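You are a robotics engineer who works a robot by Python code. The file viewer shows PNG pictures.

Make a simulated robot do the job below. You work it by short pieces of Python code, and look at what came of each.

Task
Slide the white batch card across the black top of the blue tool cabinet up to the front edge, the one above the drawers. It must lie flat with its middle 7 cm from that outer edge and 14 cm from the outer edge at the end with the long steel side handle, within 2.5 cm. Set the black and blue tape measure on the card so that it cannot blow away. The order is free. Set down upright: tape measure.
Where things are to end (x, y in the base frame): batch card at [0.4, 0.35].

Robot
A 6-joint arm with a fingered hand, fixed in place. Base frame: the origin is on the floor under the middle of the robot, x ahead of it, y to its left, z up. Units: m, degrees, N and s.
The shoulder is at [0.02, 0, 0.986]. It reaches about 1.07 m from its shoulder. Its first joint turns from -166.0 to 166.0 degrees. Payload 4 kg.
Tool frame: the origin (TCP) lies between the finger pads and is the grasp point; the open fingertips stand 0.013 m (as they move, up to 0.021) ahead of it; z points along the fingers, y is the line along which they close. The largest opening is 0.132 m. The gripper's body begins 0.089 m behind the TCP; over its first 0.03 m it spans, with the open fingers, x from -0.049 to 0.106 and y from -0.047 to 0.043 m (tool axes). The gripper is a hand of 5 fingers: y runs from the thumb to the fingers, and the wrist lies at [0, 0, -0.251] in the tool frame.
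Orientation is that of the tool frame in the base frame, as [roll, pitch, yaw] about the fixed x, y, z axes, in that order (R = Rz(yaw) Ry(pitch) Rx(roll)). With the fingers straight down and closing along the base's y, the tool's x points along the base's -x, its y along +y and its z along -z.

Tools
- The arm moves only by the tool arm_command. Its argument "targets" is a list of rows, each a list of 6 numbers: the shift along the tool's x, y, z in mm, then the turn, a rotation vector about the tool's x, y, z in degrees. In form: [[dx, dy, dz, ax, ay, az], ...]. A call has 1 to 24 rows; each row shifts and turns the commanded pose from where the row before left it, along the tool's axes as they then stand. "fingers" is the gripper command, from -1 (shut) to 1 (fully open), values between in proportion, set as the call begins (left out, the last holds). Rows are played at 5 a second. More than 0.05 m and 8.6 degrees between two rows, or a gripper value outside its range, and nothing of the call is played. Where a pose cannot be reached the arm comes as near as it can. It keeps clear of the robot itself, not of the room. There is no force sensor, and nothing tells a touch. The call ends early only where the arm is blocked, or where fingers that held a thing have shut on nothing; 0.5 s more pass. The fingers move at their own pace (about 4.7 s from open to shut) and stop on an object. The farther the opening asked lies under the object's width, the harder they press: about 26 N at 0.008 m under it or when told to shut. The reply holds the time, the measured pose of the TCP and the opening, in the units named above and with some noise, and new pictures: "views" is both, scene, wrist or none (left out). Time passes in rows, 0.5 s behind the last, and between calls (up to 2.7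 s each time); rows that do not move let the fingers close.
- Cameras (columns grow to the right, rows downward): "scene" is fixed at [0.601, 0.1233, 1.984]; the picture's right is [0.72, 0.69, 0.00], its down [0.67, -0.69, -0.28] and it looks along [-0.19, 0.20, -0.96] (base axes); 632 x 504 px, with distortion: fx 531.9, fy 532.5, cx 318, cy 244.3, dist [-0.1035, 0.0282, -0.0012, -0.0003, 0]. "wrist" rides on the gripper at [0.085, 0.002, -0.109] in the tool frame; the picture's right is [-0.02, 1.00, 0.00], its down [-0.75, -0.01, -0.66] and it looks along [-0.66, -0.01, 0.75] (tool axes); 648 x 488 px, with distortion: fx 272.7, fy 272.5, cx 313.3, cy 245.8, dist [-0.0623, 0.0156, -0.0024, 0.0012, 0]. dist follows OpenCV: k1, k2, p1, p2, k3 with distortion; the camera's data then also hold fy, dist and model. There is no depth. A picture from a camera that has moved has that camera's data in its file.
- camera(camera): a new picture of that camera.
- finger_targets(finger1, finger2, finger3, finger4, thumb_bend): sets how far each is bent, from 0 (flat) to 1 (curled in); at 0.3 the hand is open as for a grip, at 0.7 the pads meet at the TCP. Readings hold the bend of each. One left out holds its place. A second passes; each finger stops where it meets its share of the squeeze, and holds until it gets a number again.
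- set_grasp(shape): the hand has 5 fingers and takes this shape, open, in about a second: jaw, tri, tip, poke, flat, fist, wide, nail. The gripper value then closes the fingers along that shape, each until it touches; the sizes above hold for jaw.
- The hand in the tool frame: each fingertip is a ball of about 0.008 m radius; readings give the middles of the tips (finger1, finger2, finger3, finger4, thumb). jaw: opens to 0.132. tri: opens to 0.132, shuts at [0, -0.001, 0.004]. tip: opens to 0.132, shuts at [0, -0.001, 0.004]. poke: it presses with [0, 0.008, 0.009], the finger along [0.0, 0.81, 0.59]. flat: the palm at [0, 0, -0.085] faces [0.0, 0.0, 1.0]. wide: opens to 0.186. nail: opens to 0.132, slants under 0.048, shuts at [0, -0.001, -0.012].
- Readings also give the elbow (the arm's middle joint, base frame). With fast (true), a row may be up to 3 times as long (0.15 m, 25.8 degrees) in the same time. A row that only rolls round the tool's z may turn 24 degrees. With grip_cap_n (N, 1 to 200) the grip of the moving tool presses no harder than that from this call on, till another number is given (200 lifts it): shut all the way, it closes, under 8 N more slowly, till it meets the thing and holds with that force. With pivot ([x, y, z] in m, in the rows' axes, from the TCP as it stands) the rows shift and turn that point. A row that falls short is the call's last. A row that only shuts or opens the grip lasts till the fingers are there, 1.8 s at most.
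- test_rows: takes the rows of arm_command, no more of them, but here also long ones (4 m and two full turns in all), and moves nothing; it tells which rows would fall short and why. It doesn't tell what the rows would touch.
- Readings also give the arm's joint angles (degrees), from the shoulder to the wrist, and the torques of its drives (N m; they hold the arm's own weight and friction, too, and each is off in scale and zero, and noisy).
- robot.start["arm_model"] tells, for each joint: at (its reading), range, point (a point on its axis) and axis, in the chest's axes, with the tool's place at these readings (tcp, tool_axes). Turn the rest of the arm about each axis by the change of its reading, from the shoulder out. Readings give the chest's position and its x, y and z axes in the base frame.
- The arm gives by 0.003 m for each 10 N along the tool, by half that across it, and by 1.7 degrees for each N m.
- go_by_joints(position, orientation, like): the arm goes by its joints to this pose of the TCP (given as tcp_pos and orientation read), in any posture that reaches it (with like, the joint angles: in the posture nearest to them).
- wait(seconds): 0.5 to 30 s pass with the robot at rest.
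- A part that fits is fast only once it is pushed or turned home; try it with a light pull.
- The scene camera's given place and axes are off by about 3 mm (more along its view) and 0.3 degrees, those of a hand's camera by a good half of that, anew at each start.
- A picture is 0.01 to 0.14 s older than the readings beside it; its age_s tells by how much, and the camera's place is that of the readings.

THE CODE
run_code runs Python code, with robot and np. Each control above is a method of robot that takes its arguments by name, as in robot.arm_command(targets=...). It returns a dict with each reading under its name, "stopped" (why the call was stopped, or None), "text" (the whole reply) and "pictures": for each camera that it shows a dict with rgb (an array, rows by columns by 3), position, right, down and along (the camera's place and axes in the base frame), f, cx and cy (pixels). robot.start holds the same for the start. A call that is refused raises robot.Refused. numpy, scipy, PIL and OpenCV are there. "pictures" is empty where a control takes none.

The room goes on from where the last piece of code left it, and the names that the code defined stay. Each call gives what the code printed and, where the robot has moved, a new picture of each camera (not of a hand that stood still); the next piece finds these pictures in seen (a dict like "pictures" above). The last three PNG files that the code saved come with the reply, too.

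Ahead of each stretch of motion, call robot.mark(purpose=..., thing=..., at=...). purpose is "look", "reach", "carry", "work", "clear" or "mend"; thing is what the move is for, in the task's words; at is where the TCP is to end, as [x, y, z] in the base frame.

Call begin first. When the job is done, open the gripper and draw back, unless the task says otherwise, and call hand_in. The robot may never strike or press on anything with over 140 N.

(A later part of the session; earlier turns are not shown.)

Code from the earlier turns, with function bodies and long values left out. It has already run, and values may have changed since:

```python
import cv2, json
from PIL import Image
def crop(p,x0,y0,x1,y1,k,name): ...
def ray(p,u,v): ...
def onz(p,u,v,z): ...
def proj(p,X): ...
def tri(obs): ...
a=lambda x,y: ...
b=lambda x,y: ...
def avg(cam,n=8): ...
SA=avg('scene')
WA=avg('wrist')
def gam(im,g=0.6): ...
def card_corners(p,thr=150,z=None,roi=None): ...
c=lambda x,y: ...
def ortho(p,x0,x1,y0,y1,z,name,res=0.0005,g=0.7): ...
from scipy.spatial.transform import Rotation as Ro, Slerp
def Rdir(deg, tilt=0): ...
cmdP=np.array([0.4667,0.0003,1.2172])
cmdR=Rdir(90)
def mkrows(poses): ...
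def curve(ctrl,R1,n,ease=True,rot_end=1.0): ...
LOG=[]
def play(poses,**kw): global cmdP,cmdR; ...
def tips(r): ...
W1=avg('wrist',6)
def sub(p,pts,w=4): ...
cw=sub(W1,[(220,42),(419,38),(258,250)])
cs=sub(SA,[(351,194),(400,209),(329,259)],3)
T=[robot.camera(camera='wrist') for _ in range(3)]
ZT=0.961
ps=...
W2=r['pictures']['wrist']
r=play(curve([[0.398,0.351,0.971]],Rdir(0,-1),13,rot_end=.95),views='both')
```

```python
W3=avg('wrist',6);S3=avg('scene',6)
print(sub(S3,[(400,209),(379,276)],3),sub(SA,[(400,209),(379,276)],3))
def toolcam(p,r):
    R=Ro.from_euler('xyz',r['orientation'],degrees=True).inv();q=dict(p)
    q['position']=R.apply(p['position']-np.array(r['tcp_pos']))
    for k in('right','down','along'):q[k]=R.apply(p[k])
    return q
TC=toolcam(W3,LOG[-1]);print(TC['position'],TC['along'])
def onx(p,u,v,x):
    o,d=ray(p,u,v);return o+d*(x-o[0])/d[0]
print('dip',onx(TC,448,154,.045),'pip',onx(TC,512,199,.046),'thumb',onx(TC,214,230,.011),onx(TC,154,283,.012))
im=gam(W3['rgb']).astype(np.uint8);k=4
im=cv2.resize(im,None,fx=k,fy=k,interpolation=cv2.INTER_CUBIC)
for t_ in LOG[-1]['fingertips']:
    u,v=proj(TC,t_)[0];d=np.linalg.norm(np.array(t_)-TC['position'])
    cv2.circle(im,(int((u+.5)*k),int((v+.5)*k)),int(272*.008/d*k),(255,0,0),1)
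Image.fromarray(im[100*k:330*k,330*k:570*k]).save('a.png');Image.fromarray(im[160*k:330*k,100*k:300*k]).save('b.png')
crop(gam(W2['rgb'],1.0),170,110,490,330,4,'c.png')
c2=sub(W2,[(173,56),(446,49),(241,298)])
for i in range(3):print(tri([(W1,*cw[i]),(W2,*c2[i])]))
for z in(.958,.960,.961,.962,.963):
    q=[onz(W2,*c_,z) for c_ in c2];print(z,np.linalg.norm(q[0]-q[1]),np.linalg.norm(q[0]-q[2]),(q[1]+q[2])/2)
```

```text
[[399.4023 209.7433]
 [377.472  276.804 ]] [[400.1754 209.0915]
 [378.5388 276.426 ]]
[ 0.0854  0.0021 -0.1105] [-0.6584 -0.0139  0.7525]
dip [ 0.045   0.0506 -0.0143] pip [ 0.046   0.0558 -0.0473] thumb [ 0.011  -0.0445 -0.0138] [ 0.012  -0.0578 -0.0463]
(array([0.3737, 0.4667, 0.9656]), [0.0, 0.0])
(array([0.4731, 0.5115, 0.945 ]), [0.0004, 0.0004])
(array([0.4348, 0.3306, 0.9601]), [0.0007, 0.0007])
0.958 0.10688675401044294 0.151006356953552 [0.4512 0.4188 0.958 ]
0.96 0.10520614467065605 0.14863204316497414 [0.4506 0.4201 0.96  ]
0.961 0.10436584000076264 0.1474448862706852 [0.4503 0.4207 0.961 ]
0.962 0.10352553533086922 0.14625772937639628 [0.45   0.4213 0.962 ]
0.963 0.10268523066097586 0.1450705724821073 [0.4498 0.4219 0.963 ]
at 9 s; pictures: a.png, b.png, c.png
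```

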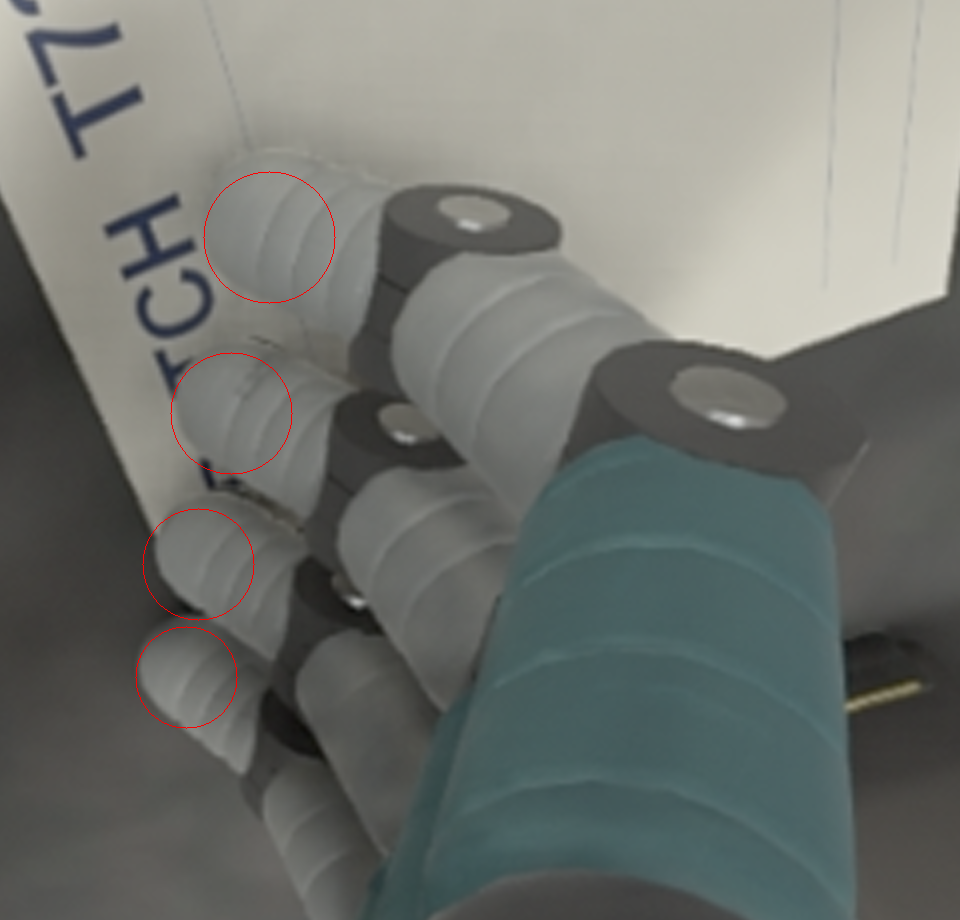

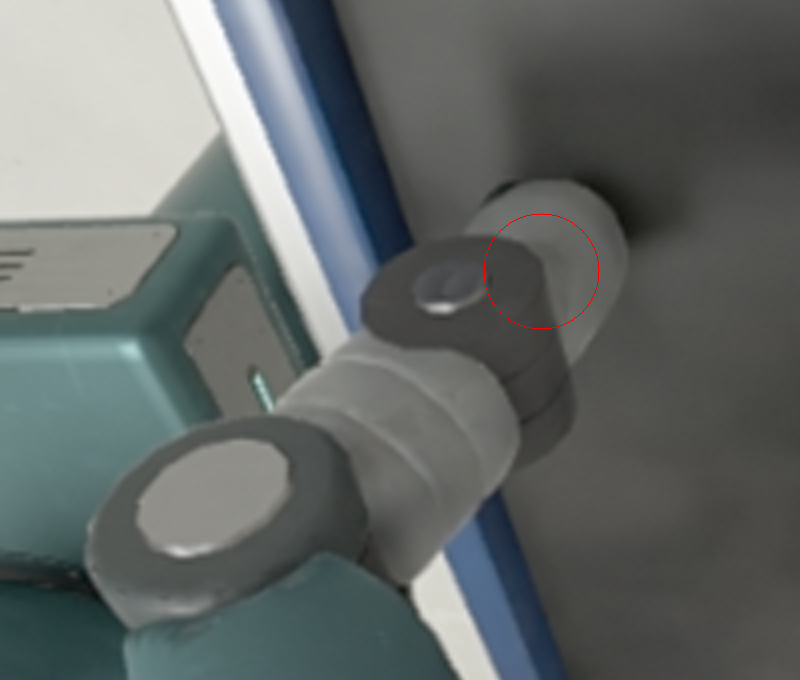

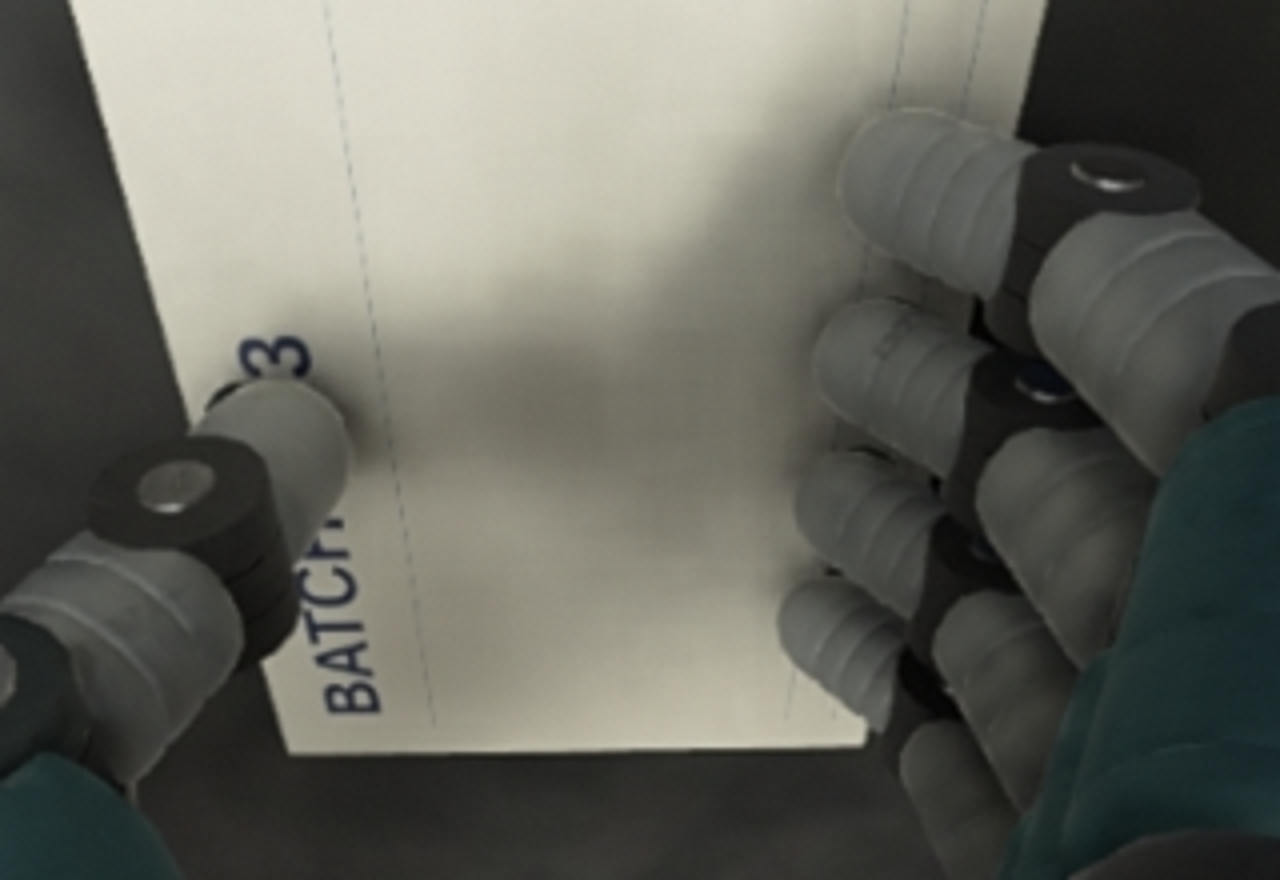

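```python
TC0=toolcam(WA,robot.start)
crop(gam(WA['rgb']),410,120,580,330,5,'a.png');crop(gam(WA['rgb']),110,190,240,330,7,'b.png')
print('open: dip',onx(TC0,505,157,.045),'pip',onx(TC0,528,203,.046),'mcp',onx(TC0,490,372,.047),'tip',onx(TC0,481,156,.035))
print('open thumb: dip',onx(TC0,159,231,.011),'pip',onx(TC0,160,281,.012),'tip',onx(TC0,172,224,0))
print('half: tip',onx(TC,398,154,.035),'thumb tip',onx(TC,238.5,222.3,0))
print(onz(W3,568,175,.9605),onz(W3,262,0,.9605),onz(W3,366,230,.9605))
print([onz(W2,*c_,.9605) for c_ in c2],onz(W2,386.5,296,.9605))
crop(gam(S3['rgb']),285,180,405,290,8,'c.png')
```

```text
open: dip [ 0.045   0.066  -0.0242] pip [ 0.046   0.0549 -0.0545] mcp [ 0.047   0.0241 -0.0964] tip [0.035  0.073  0.0002]
open thumb: dip [ 0.011  -0.0681 -0.0178] pip [ 0.012  -0.0541 -0.0483] tip [ 0.     -0.0742  0.0024]
half: tip [0.035  0.0396 0.0099] thumb tip [ 0.     -0.0398  0.007 ]
[0.5323 0.3731 0.9605] [0.3836 0.4423 0.9605] [0.4298 0.3402 0.9605]
[array([0.3718, 0.4655, 0.9605]), array([0.4669, 0.5097, 0.9605]), array([0.4341, 0.3311, 0.9605])] [0.5303 0.3756 0.9605]
at 9 s; pictures: a.png, b.png, c.png
```

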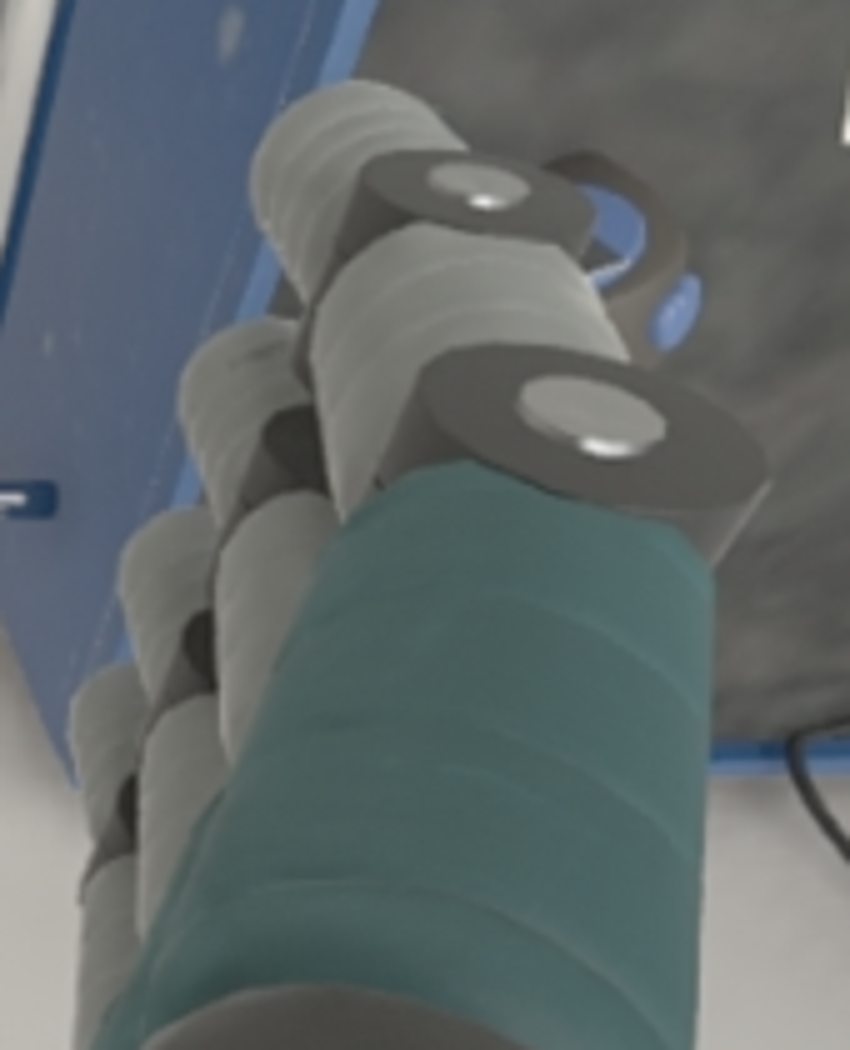

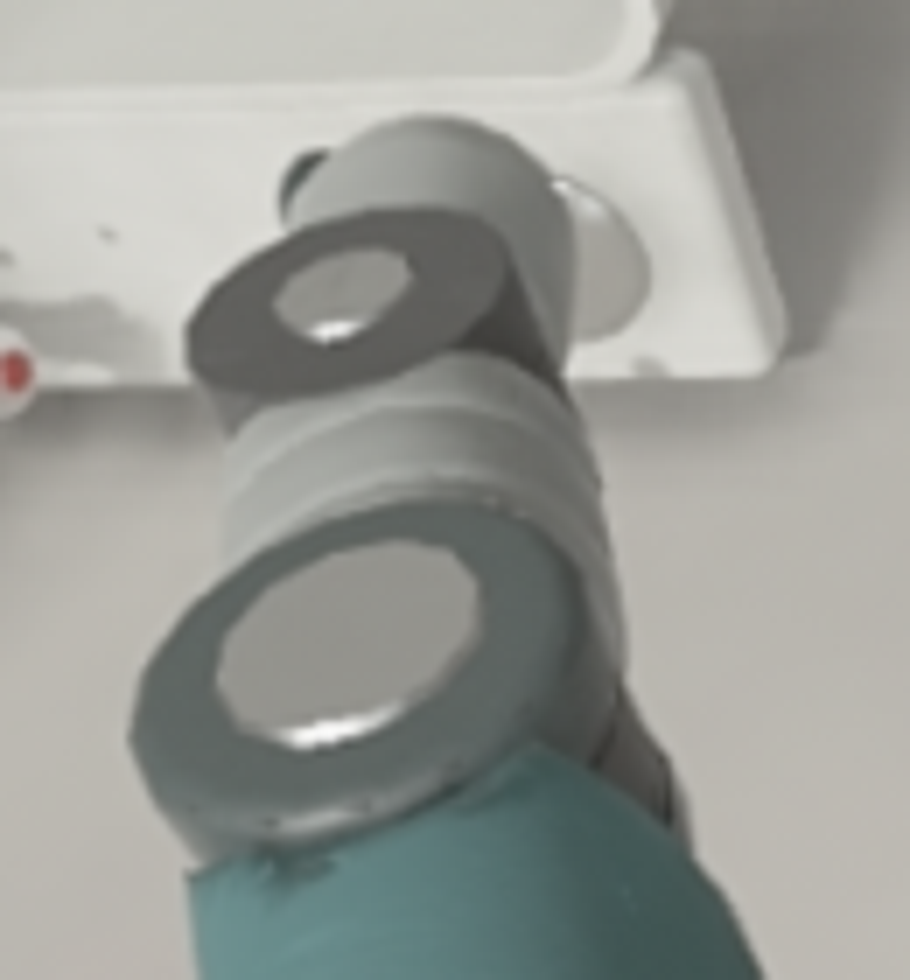

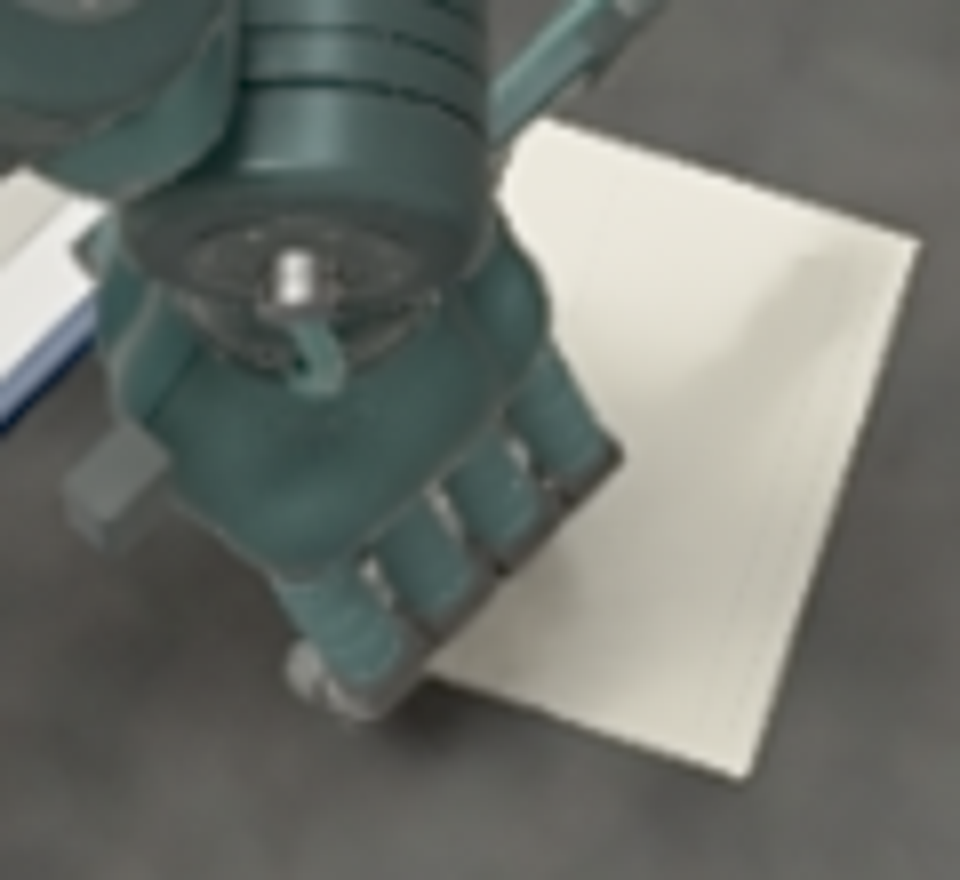

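```python
ZT=0.9605
cc=np.array([0.4505,0.4185]);u25=np.array([np.cos(np.radians(25)),np.sin(np.radians(25))])
xy=cc-0.102*u25
robot.mark(purpose="mend",thing="batch card",at=[float(xy[0]),float(xy[1]),0.952])
r=play(curve([[0.402,0.353,1.005],[0.395,0.355,1.007],[*xy,1.003]],Rdir(25),8),fingers=1)
r=robot.set_grasp(shape='wide');print(r['text'],tips(r))
```

```text
t: 10.9
tcp_pos: [0.3578, 0.3764, 1.004]
orientation: [179.9, 0.2, 115.2]
gripper_width: 0.132
shape: jaw
bend: [0.3, 0.3, 0.3, 0.3, 0.3]
fingertips: [[0.0347, 0.0742, 0.0049], [0.012, 0.0738, 0.0056], [-0.0125, 0.0749, 0.005], [-0.0345, 0.0741, 0.0051], [0.0004, -0.076, 0.003]]
joint angles: [-48.2, 17.9, 0.0, 103.2, 0.3, 58.7, 22.8]
joint torques: [0.2, -20.93, 0.79, -8.85, -0.11, -0.01, -0.04]
elbow: [0.1395, 0.1354, 1.4067]
joints allow a turn about the tool's z of: [150.0, -190.0]
chest position: [0.0003, -0.001, 0.9841]
chest axes: [[1.0, 0.0, 0.0], [0.0, 1.0, 0.0], [0.0, 0.0, 1.0]] 
stopped None cmd [0.3581 0.3754 1.003 ] [180.   0. 115.]
tips [[0.4102 0.4394 0.9991]
 [0.4195 0.4187 0.9985]
 [0.4309 0.397  0.9992]
 [0.4396 0.3767 0.9991]
 [0.2889 0.3444 1.0009]]
t: 11.8
tcp_pos: [0.3579, 0.3764, 1.0041]
orientation: [179.9, 0.1, 115.1]
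gripper_width: 0.1835
shape: wide
bend: [0.02, 0.02, 0.03, 0.03, 0.0]
fingertips: [[0.0345, 0.1018, -0.0114], [0.0124, 0.1017, -0.0121], [-0.0125, 0.1009, -0.0118], [-0.0355, 0.1007, -0.0124], [-0.0002, -0.1015, -0.0151]]
joint angles: [-48.2, 17.9, 0.0, 103.2, 0.2, 58.7, 22.9]
joint torques: [0.58, -20.76, 0.49, -8.61, 0.12, -0.14, -0.05]
elbow: [0.1395, 0.1354, 1.4067]
chest position: [0.0003, -0.001, 0.9841]
chest axes: [[1.0, 0.0, 0.0], [0.0, 1.0, 0.0], [0.0, 0.0, 1.0]] [[0.4354 0.4508 1.0156]
 [0.4447 0.4308 1.0164]
 [0.4545 0.4079 1.0161]
 [0.4641 0.387  1.0167]
 [0.266  0.3332 1.019 ]]
at 12 s; pictures: scene, wrist
```

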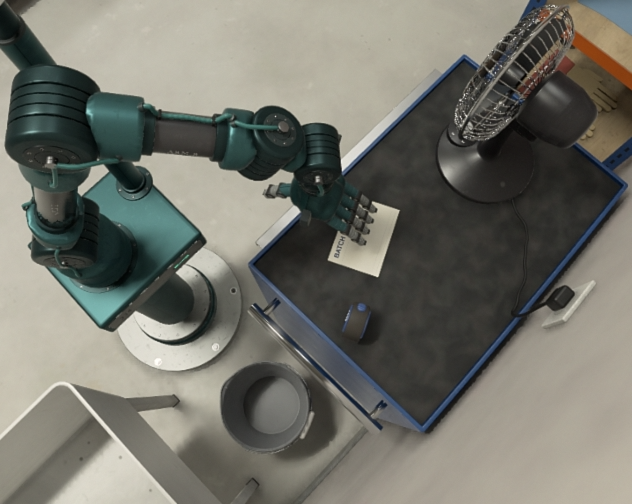

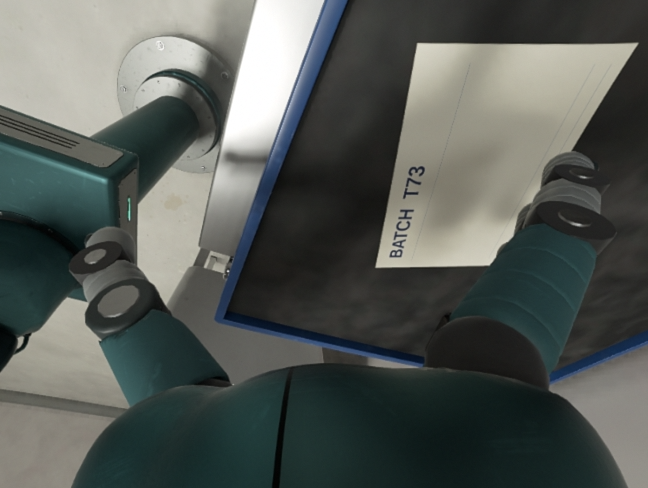

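```python
W4=seen['wrist'];c4=sub(W4,[(417,43),(638,43),(376,267)])
for z in (.959,.9605,.962):
    q=[onz(W4,*c_,z) for c_ in c4];print(z,np.linalg.norm(q[0]-q[1]),np.linalg.norm(q[0]-q[2]),(q[1]+q[2])/2)
robot.mark(purpose="reach",thing="batch card",at=[float(xy[0]),float(xy[1]),0.9515])
r=play(curve([[*xy,0.9515]],Rdir(25),7),views='both')
```

```text
0.959 0.106292007141981 0.14967269003105788 [0.4526 0.4192 0.959 ]
0.9605 0.10526734126336283 0.14822982990865055 [0.4513 0.4196 0.9605]
0.962 0.10424267538474481 0.14678696978624323 [0.4501 0.4199 0.962 ]
t: 13.7
tcp_pos: [0.3585, 0.3772, 0.953]
orientation: [179.4, 0.0, 115.2]
gripper_width: 0.1851
shape: wide
bend: [0.01, 0.01, 0.02, 0.02, 0.0]
fingertips: [[0.0353, 0.1026, -0.013], [0.0126, 0.1033, -0.0133], [-0.0121, 0.1027, -0.0128], [-0.0349, 0.1018, -0.0136], [0.0007, -0.1032, -0.017]]
joint angles: [-48.3, 20.8, 0.0, 107.8, 0.4, 50.8, 22.9]
joint torques: [0.66, -20.65, 0.17, -7.22, 0.27, -0.05, -0.11]
elbow: [0.1524, 0.1482, 1.3961]
joints allow a turn about the tool's z of: [150.0, -190.0]
chest position: [0.0003, -0.001, 0.9841]
chest axes: [[1.0, 0.0, 0.0], [0.0, 1.0, 0.0], [0.0, 0.0, 1.0]] 
stopped None cmd [0.3581 0.3754 0.9515] [180.   0. 115.]
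tips [[0.4362 0.4528 0.9671]
 [0.4465 0.4325 0.9674]
 [0.4565 0.4099 0.9669]
 [0.4653 0.3889 0.9677]
 [0.2647 0.3338 0.9689]]
at 14 s; pictures: scene, wrist
```

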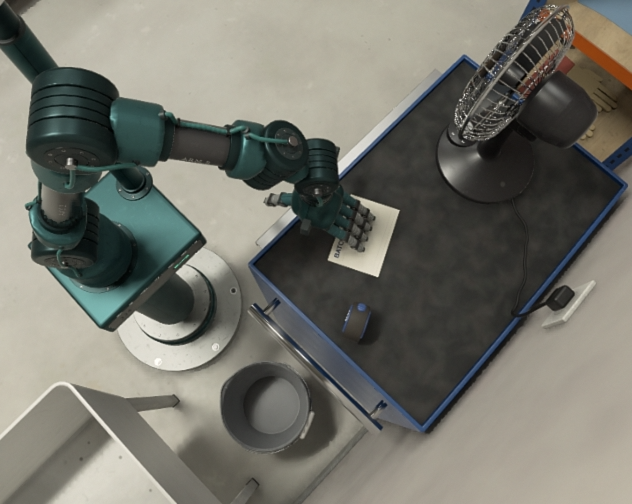

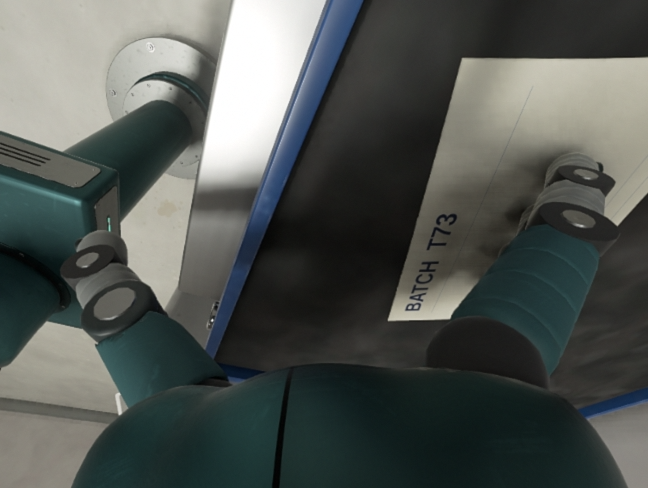

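```python
W5=r['pictures']['wrist'];c5=sub(W5,[(462,58),(388,320)])
C1=np.array([0.397,0.350])
def slide(u,z=0.9505):
    c_=cc+(C1-cc)*u;ang=25*(1-u)
    return (np.r_[c_-0.102*np.array([np.cos(np.radians(ang)),np.sin(np.radians(ang))]),z],Rdir(ang))
robot.mark(purpose="work",thing="batch card",at=[float(v) for v in slide(1)[0]])
r=play([slide(u) for u in(.02,.08,.16,.24)],views='both')
print(c5,sub(r['pictures']['wrist'],[(462,58),(388,320)]))
```

```text
t: 15.1
tcp_pos: [0.3434, 0.3711, 0.9539]
orientation: [179.0, 0.0, 109.1]
gripper_width: 0.1851
shape: wide
bend: [0.02, 0.02, 0.02, 0.02, 0.0]
fingertips: [[0.0356, 0.1029, -0.0132], [0.0119, 0.1027, -0.0133], [-0.0121, 0.1027, -0.0128], [-0.0349, 0.1018, -0.0136], [0.0007, -0.1032, -0.017]]
joint angles: [-49.3, 19.1, 0.0, 110.7, 0.8, 49.3, 29.6]
joint torques: [0.86, -18.37, 0.32, -6.31, -0.06, 0.5, 0.01]
elbow: [0.142, 0.144, 1.4011]
joints allow a turn about the tool's z of: [140.0, -200.0]
chest position: [0.0003, -0.001, 0.9841]
chest axes: [[1.0, 0.0, 0.0], [0.0, 1.0, 0.0], [0.0, 0.0, 1.0]] 
stopped None cmd [0.3412 0.3689 0.9505] [180.   0. 109.]
tips [[0.4288 0.4383 0.9689]
 [0.4363 0.4159 0.969 ]
 [0.4442 0.3932 0.9685]
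 [0.4508 0.3713 0.9693]
 [0.2454 0.3379 0.9691]]
[[461.6923  57.4458]
 [386.9818 320.3237]] [[462.      58.    ]
 [390.0068 323.1904]]
at 15 s; pictures: scene, wrist
```

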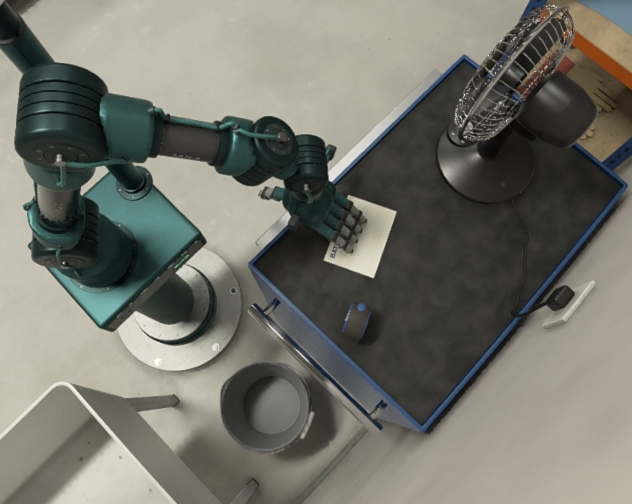

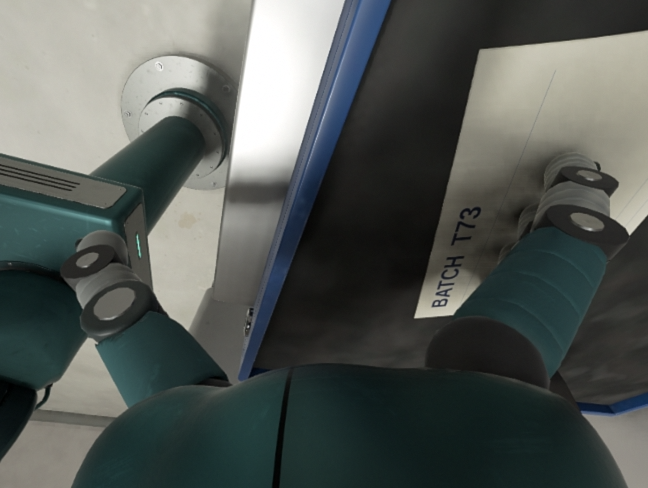

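```python
W6=r['pictures']['wrist'];c6=sub(W6,[(479,49),(414,318)])
def cardpose(p,c_):
    A,B=[onz(p,*x,ZT)[:2] for x in c_];d=(A-B);L=np.linalg.norm(d);d/=L;n=np.array([d[1],-d[0]])
    return (A+B)/2+n*.0525,np.degrees(np.arctan2(n[1],n[0])),L
print(cardpose(W5,c5),cardpose(W6,c6))
W6b=robot.camera(camera='wrist')['pictures']['wrist'];print(sub(W6b,c6),c6)
S6=avg('scene',5);print([onz(S6,*x,ZT) for x in sub(S6,[(396,211),(374,278)],3)],[onz(S3,*x,ZT) for x in sub(S3,[(400,209),(379,276)],3)])
crop(gam(W5['rgb'],.9),400,120,648,340,4,'a.png');crop(gam(W6b['rgb'],.9),400,120,648,340,4,'b.png');crop(gam(S6['rgb']),285,180,405,290,8,'c.png')
```

```text
(array([0.4517, 0.4193]), np.float64(24.664579697899743), np.float64(0.14928015349535964)) (array([0.4467, 0.4146]), np.float64(23.489930071918312), np.float64(0.14672326748634082))
[[479.3771  48.8982]
 [413.4606 317.708 ]] [[479.3539  48.9128]
 [413.478  317.709 ]]
[array([0.4609, 0.4995, 0.9605]), array([0.5202, 0.3636, 0.9605])] [array([0.4633, 0.5065, 0.9605]), array([0.5251, 0.3711, 0.9605])]
at 15 s; pictures: a.png, b.png, c.png
```

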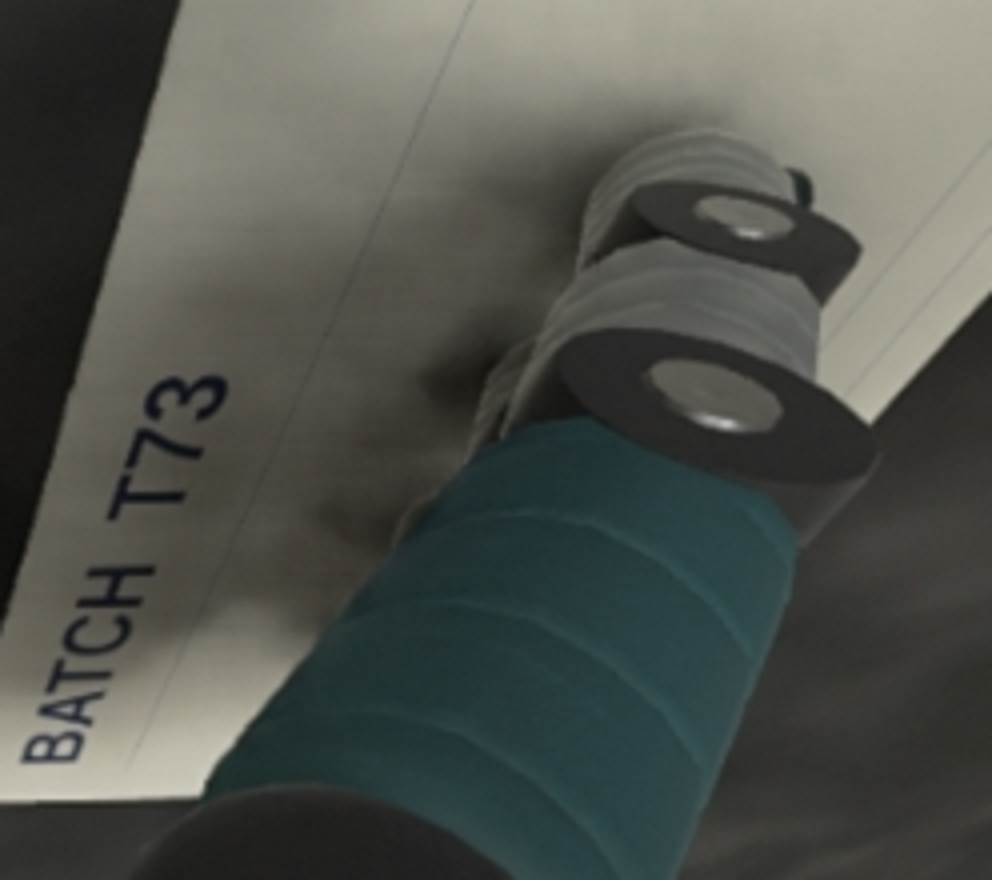

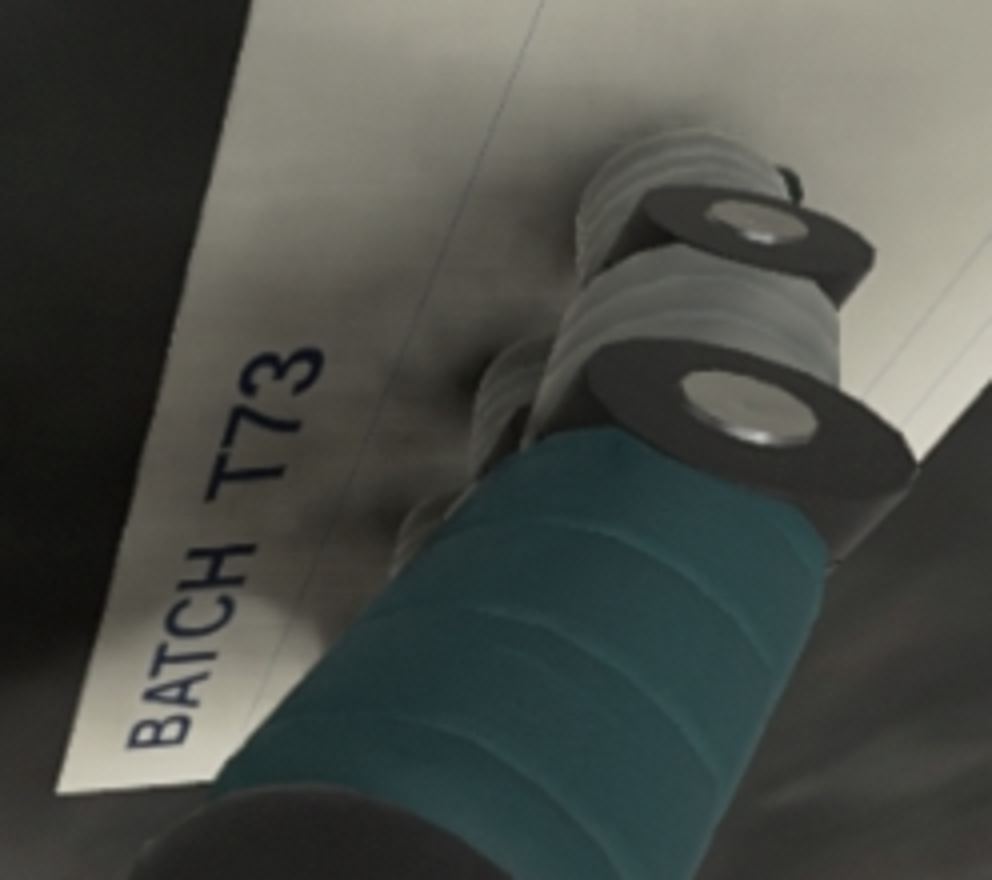

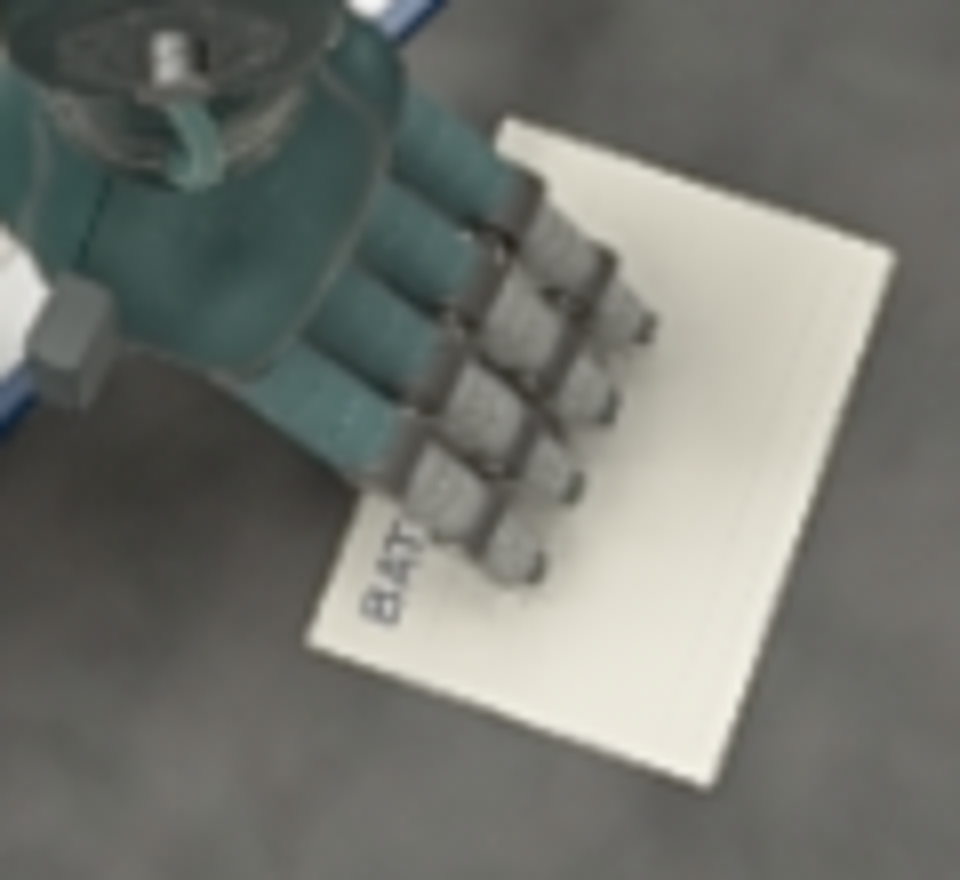

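```python
from scipy.optimize import least_squares
from scipy.ndimage import map_coordinates
for i,L_ in enumerate(LOG):
    if 'wrist' in L_['pictures']:
        q=toolcam(L_['pictures']['wrist'],L_);print(i,q['position'],q['along'],q['right'],L_['pictures']['wrist']['age_s'])
def edge_pts(p,A,B,n=25,w=4):
    g=np.asarray(p['rgb'],float).mean(2);A=np.array(A,float);B=np.array(B,float)
    d=(B-A)/np.linalg.norm(B-A);nn=np.array([-d[1],d[0]]);out=[]
    for t in np.linspace(.05,.95,n):
        c_=A+(B-A)*t;ss=np.arange(-w,w+.01,.1);pp=c_+ss[:,None]*nn
        v=map_coordinates(g,[pp[:,1],pp[:,0]],order=3,mode='nearest');gr=np.abs(np.gradient(v))**3
        out.append(c_+nn*(ss@gr/gr.sum()))
    return np.array(out)
TCn=dict(TC);TCn['position']=np.array([.085,.002,-.109])
def fit_tool(p,edges):
    # card frame in tool frame: x long, y short ; edges: list of (axis, value, pts)
    rays=[(ax,val,np.array([ray(TCn,*q)[1] for q in pts])) for ax,val,pts in edges]
    def res(x):
        R=Ro.from_rotvec(x[3:]);o=R.inv().apply(TCn['position']-x[:3]);out=[]
        for ax,val,D in rays:
            d=R.inv().apply(D);X=o-d*(o[2]/d[:,2:3]);out+=list((X[:,ax]-val)*1000)
        return out
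    s_=least_squares(res,[0,.1,0,0,0,0]);return s_.x[:3],np.degrees(s_.x[3:]),np.std(s_.fun)
for nm,p,E in(('W4',W4,[(0,.074,(417,43),(638,43)),(1,-.0525,(417,43),(376,267)),(0,-.074,(376,267),(486,266)),(1,.0525,(638,43),(573,148))]),
  ('W5',W5,[(0,.074,(462,58),(646,58)),(1,-.0525,(462,58),(388,320)),(0,-.074,(388,320),(448,319)),(1,.0525,(646,194),(619,224))]),
  ('W6',W6b,[(0,.074,(479,49),(646,32)),(1,-.0525,(479,49),(414,318)),(0,-.074,(414,318),(452,315)),(1,.0525,(646,216),(630,235))]),
  ('W2',W2,[(0,.074,(173,56),(446,49)),(1,-.0525,(173,56),(216,215)),(0,-.074,(241,298),(386,296)),(1,.0525,(446,49),(425,140))])):
    print(nm,fit_tool(p,[(ax,val,edge_pts(p,A,B)) for ax,val,A,B in E]))
for nm,d_,p_,n_ in(('W5',(586,173.5),(578.5,218),(601,163)),('W6',(589,175),(587,221.5),(598,162))):
    print(nm,'dip',onx(TCn,*d_,.045),'pip',onx(TCn,*p_,.046),'nail',onx(TCn,*n_,.039))
```

```text
0 [ 0.0847  0.0035 -0.112 ] [-0.6579 -0.0129  0.753 ] [-0.0191  0.9998  0.0005] 0.046
1 [ 0.0849  0.0013 -0.111 ] [-0.6589 -0.0115  0.7522] [-0.0193  0.9998 -0.0015] 0.028
2 [ 0.0854  0.0021 -0.1105] [-0.6584 -0.0139  0.7525] [-0.0195  0.9998  0.0014] 0.037
4 [ 0.0849  0.0022 -0.1119] [-0.6587 -0.0132  0.7522] [-0.0218  0.9997 -0.0015] 0.018
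5 [ 0.085   0.0018 -0.1088] [-0.6572 -0.0135  0.7536] [-0.0198  0.9998  0.0007] 0.038
W4 (array([0.0001, 0.1014, 0.0451]), array([ 0.1476, -0.0186,  0.3426]), np.float64(0.06642697871347694))
W5 (array([-0.0006,  0.1017, -0.0042]), array([ 0.4253, -0.2517,  0.5033]), np.float64(0.08808517162831678))
W6 (array([ 0.0067,  0.1122, -0.0046]), array([ 1.0004,  0.1545, -4.6062]), np.float64(0.0756868456668787))
W2 (array([ 0.0003, -0.0008,  0.0155]), array([ 0.4393, -0.1556,  0.2203]), np.float64(0.07547151921055724))
W5 dip [ 0.045   0.0901 -0.0296] pip [ 0.046   0.0673 -0.0555] nail [ 0.039   0.1166 -0.0087]
W6 dip [ 0.045   0.0903 -0.0307] pip [ 0.046   0.0684 -0.057 ] nail [ 0.039   0.1162 -0.0077]
at 15 s; pictures: none, as the robot has not moved
```

```python
robot.mark(purpose="work",thing="batch card",at=[float(v) for v in slide(1,0.9527)[0]])
r=play([slide(u,0.9527) for u in(.26,.36,.47,.56)],views='both')
```

```text
t: 16.4
tcp_pos: [0.3213, 0.3619, 0.9546]
orientation: [179.8, -0.1, 101.3]
gripper_width: 0.1852
shape: wide
bend: [0.0, 0.02, 0.02, 0.02, 0.0]
fingertips: [[0.0347, 0.1042, -0.0133], [0.0119, 0.1027, -0.0133], [-0.0121, 0.1027, -0.0128], [-0.0349, 0.1018, -0.0136], [0.0007, -0.1032, -0.017]]
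joint angles: [-50.3, 17.1, 0.0, 113.6, 0.2, 49.0, 38.9]
joint torques: [0.45, -17.94, 0.29, -6.88, 0.03, 0.35, -0.07]
elbow: [0.1276, 0.1344, 1.4082]
joints allow a turn about the tool's z of: [130.0, -210.0]
chest position: [0.0003, -0.001, 0.9841]
chest axes: [[1.0, 0.0, 0.0], [0.0, 1.0, 0.0], [0.0, 0.0, 1.0]] 
stopped None cmd [0.3204 0.3607 0.9527] [180.   0. 101.]
tips [[0.4166 0.4163 0.9683]
 [0.4196 0.3937 0.9683]
 [0.4243 0.3701 0.9677]
 [0.4279 0.3476 0.9685]
 [0.2199 0.3423 0.9712]]
at 16 s; pictures: scene, wrist
```

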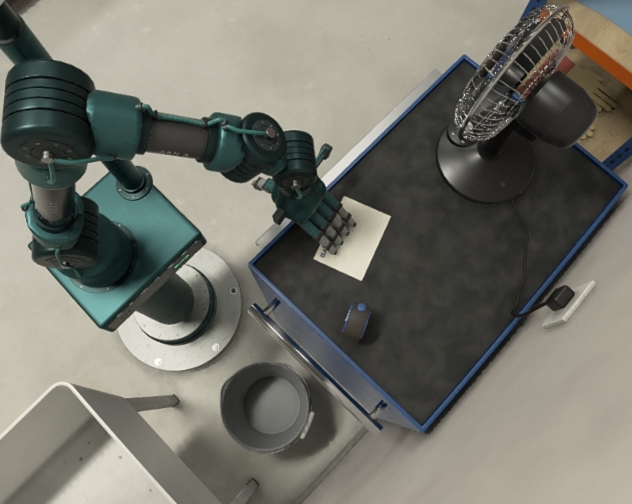

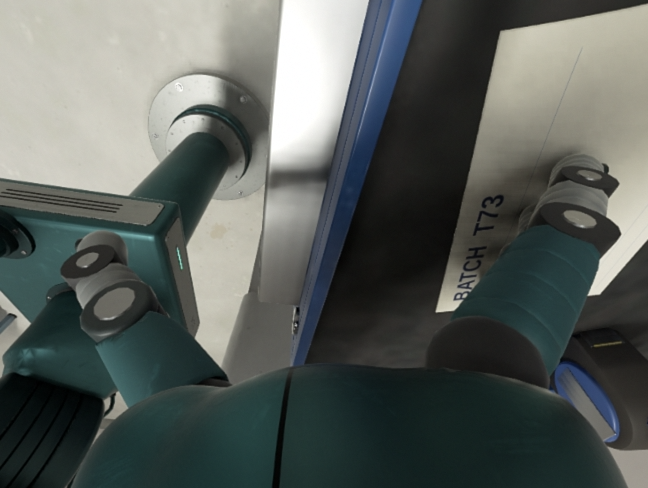

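```python
W7=r['pictures']['wrist'];c7=sub(W7,[(500,31),(436,312)]);print(cardpose(W7,c7))
E=[(0,.074,(500,31),(646,4)),(1,-.0525,(500,31),(436,312)),(0,-.074,(436,312),(453,310)),(1,.0525,(646,241),(600,293))]
f7=fit_tool(W7,[(ax,val,edge_pts(W7,A,B)) for ax,val,A,B in E]);print(f7,cmdP+cmdR.apply(f7[0]))
def scenepose(p,pts):
    A,B=[onz(p,*x,ZT)[:2] for x in sub(p,pts,3)];d=A-B;L=np.linalg.norm(d);d/=L;n=np.array([d[1],-d[0]])
    return (A+B)/2-n*.0525,np.degrees(np.arctan2(n[1],n[0])),L
print(scenepose(S3,[(400,209),(379,276)]),scenepose(S6,[(396,211),(374,278)]),scenepose(seen['scene'],[(391,217),(362,281)]))
ortho(W7,.28,.7,.15,.55,ZT,'a.png')
```

```text
(array([0.4376, 0.4006]), np.float64(18.648790637194097), np.float64(0.14634306747714595))
(array([ 0.0144,  0.1212, -0.0044]), array([ 0.1219, -0.2189, -7.432 ]), np.float64(0.0800119740024621)) [0.4366 0.3979 0.9571]
(array([0.4465, 0.417 ]), np.float64(24.531007736026883), np.float64(0.1487803261493774)) (array([0.4424, 0.4105]), np.float64(23.585539204698264), np.float64(0.14828584726259644)) (array([0.4331, 0.3968]), np.float64(18.59478147706967), np.float64(0.14892330272731386))
at 16 s; pictures: a.png
```

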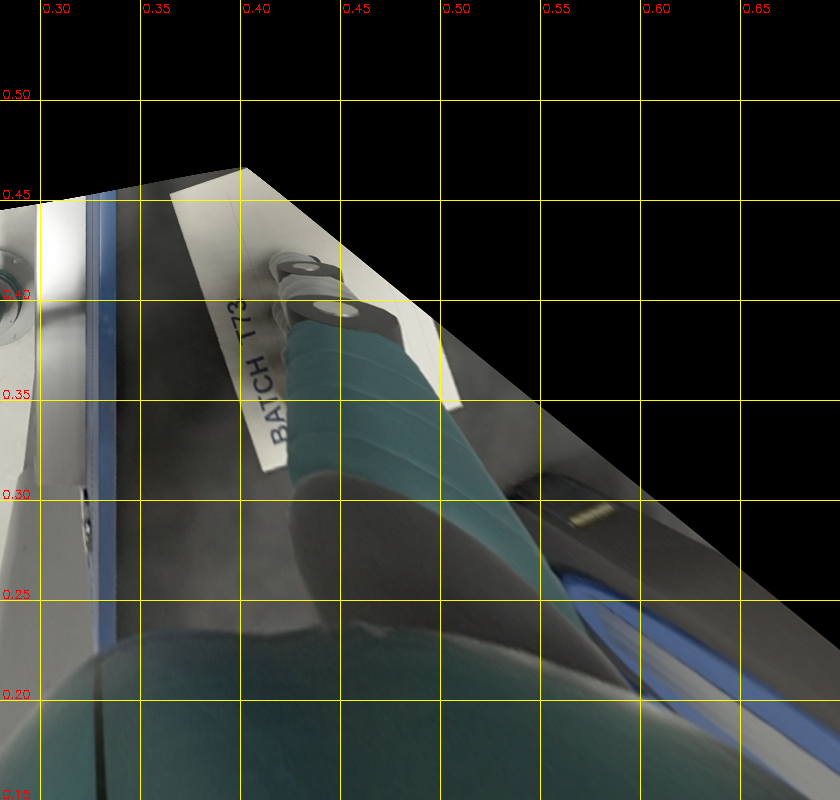

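```python
def at_c(c_,ang,z): return (np.r_[np.array(c_)-0.102*np.array([np.cos(np.radians(ang)),np.sin(np.radians(ang))]),z],Rdir(ang))
ca=cc+(C1-cc)*.56;cb=ca+np.array([-.043,-.053])
ps=[at_c(ca+(cb-ca)*u,11-21*u,0.9527) for u in(.31,.69,1)]
robot.mark(purpose="work",thing="batch card",at=[float(v) for v in ps[-1][0]])
r=play(ps,views='both')
```

```text
t: 17.6
tcp_pos: [0.2774, 0.346, 0.9543]
orientation: [179.9, -0.1, 80.1]
gripper_width: 0.1852
shape: wide
bend: [0.0, 0.01, 0.02, 0.02, 0.0]
fingertips: [[0.0347, 0.1042, -0.0133], [0.0126, 0.103, -0.013], [-0.0121, 0.1027, -0.0128], [-0.0349, 0.1018, -0.0136], [0.0007, -0.1032, -0.017]]
joint angles: [-53.4, 13.0, 0.0, 119.9, 0.1, 47.0, 63.3]
joint torques: [1.27, -16.37, 0.46, -7.18, -0.12, 0.15, -0.08]
elbow: [0.1045, 0.1153, 1.4208]
joints allow a turn about the tool's z of: [100.0, -230.0]
chest position: [0.0003, -0.001, 0.9841]
chest axes: [[1.0, 0.0, 0.0], [0.0, 1.0, 0.0], [0.0, 0.0, 1.0]] 
stopped None cmd [0.2771 0.3449 0.9527] [180.   0.  80.]
tips [[0.386  0.3622 0.9678]
 [0.381  0.3407 0.9675]
 [0.3765 0.3164 0.9673]
 [0.3717 0.2941 0.968 ]
 [0.1758 0.3644 0.9711]]
at 18 s; pictures: scene, wrist
```

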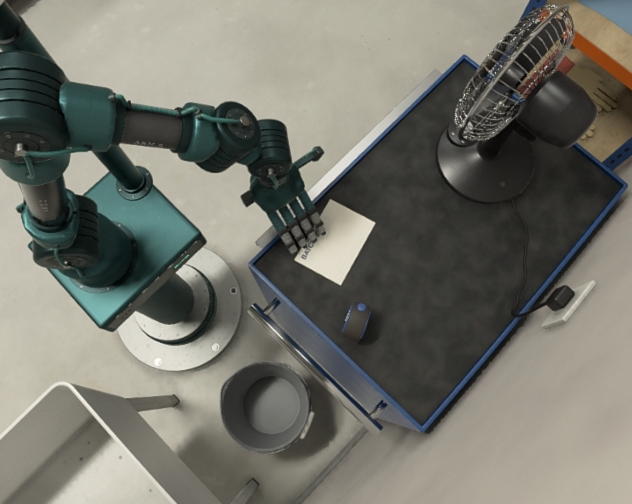

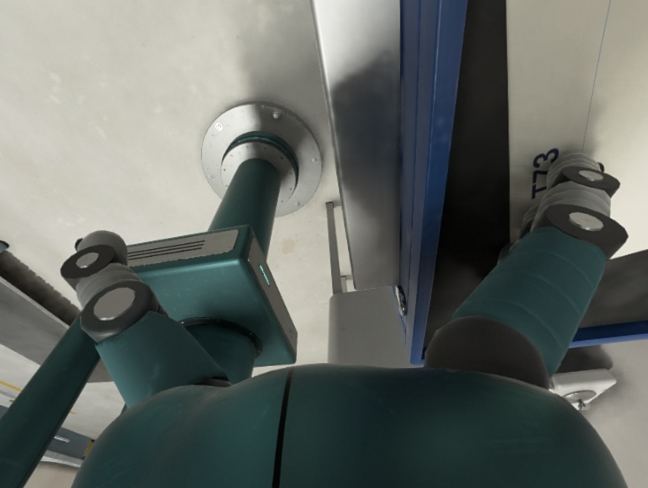

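```python
S8=avg('scene',5);W8=seen['wrist']
print(scenepose(S8,[(376,223),(340,285)]))
ortho(S8,.28,.62,.18,.5,ZT,'a.png',res=.0004)
ortho(W8,.28,.62,.18,.5,ZT,'b.png',res=.0004)
crop(gam(W4['rgb']),195,280,275,345,12,'c.png')
print('outer corner',tri([(W4,215,320),(W3,238,355),a(73,459)]),tri([(W4,215,320),(W2,93,350),(W3,238,355)]))
```

```text
(array([0.4138, 0.3666]), np.float64(14.685903547930693), np.float64(0.14855832258690227))
outer corner (array([0.3277, 0.2105, 0.9679]), [0.0019, 0.0021, 0.0032]) (array([0.3293, 0.2145, 0.9699]), [0.0013, 0.0012, 0.0017])
at 18 s; pictures: a.png, b.png, c.png
```

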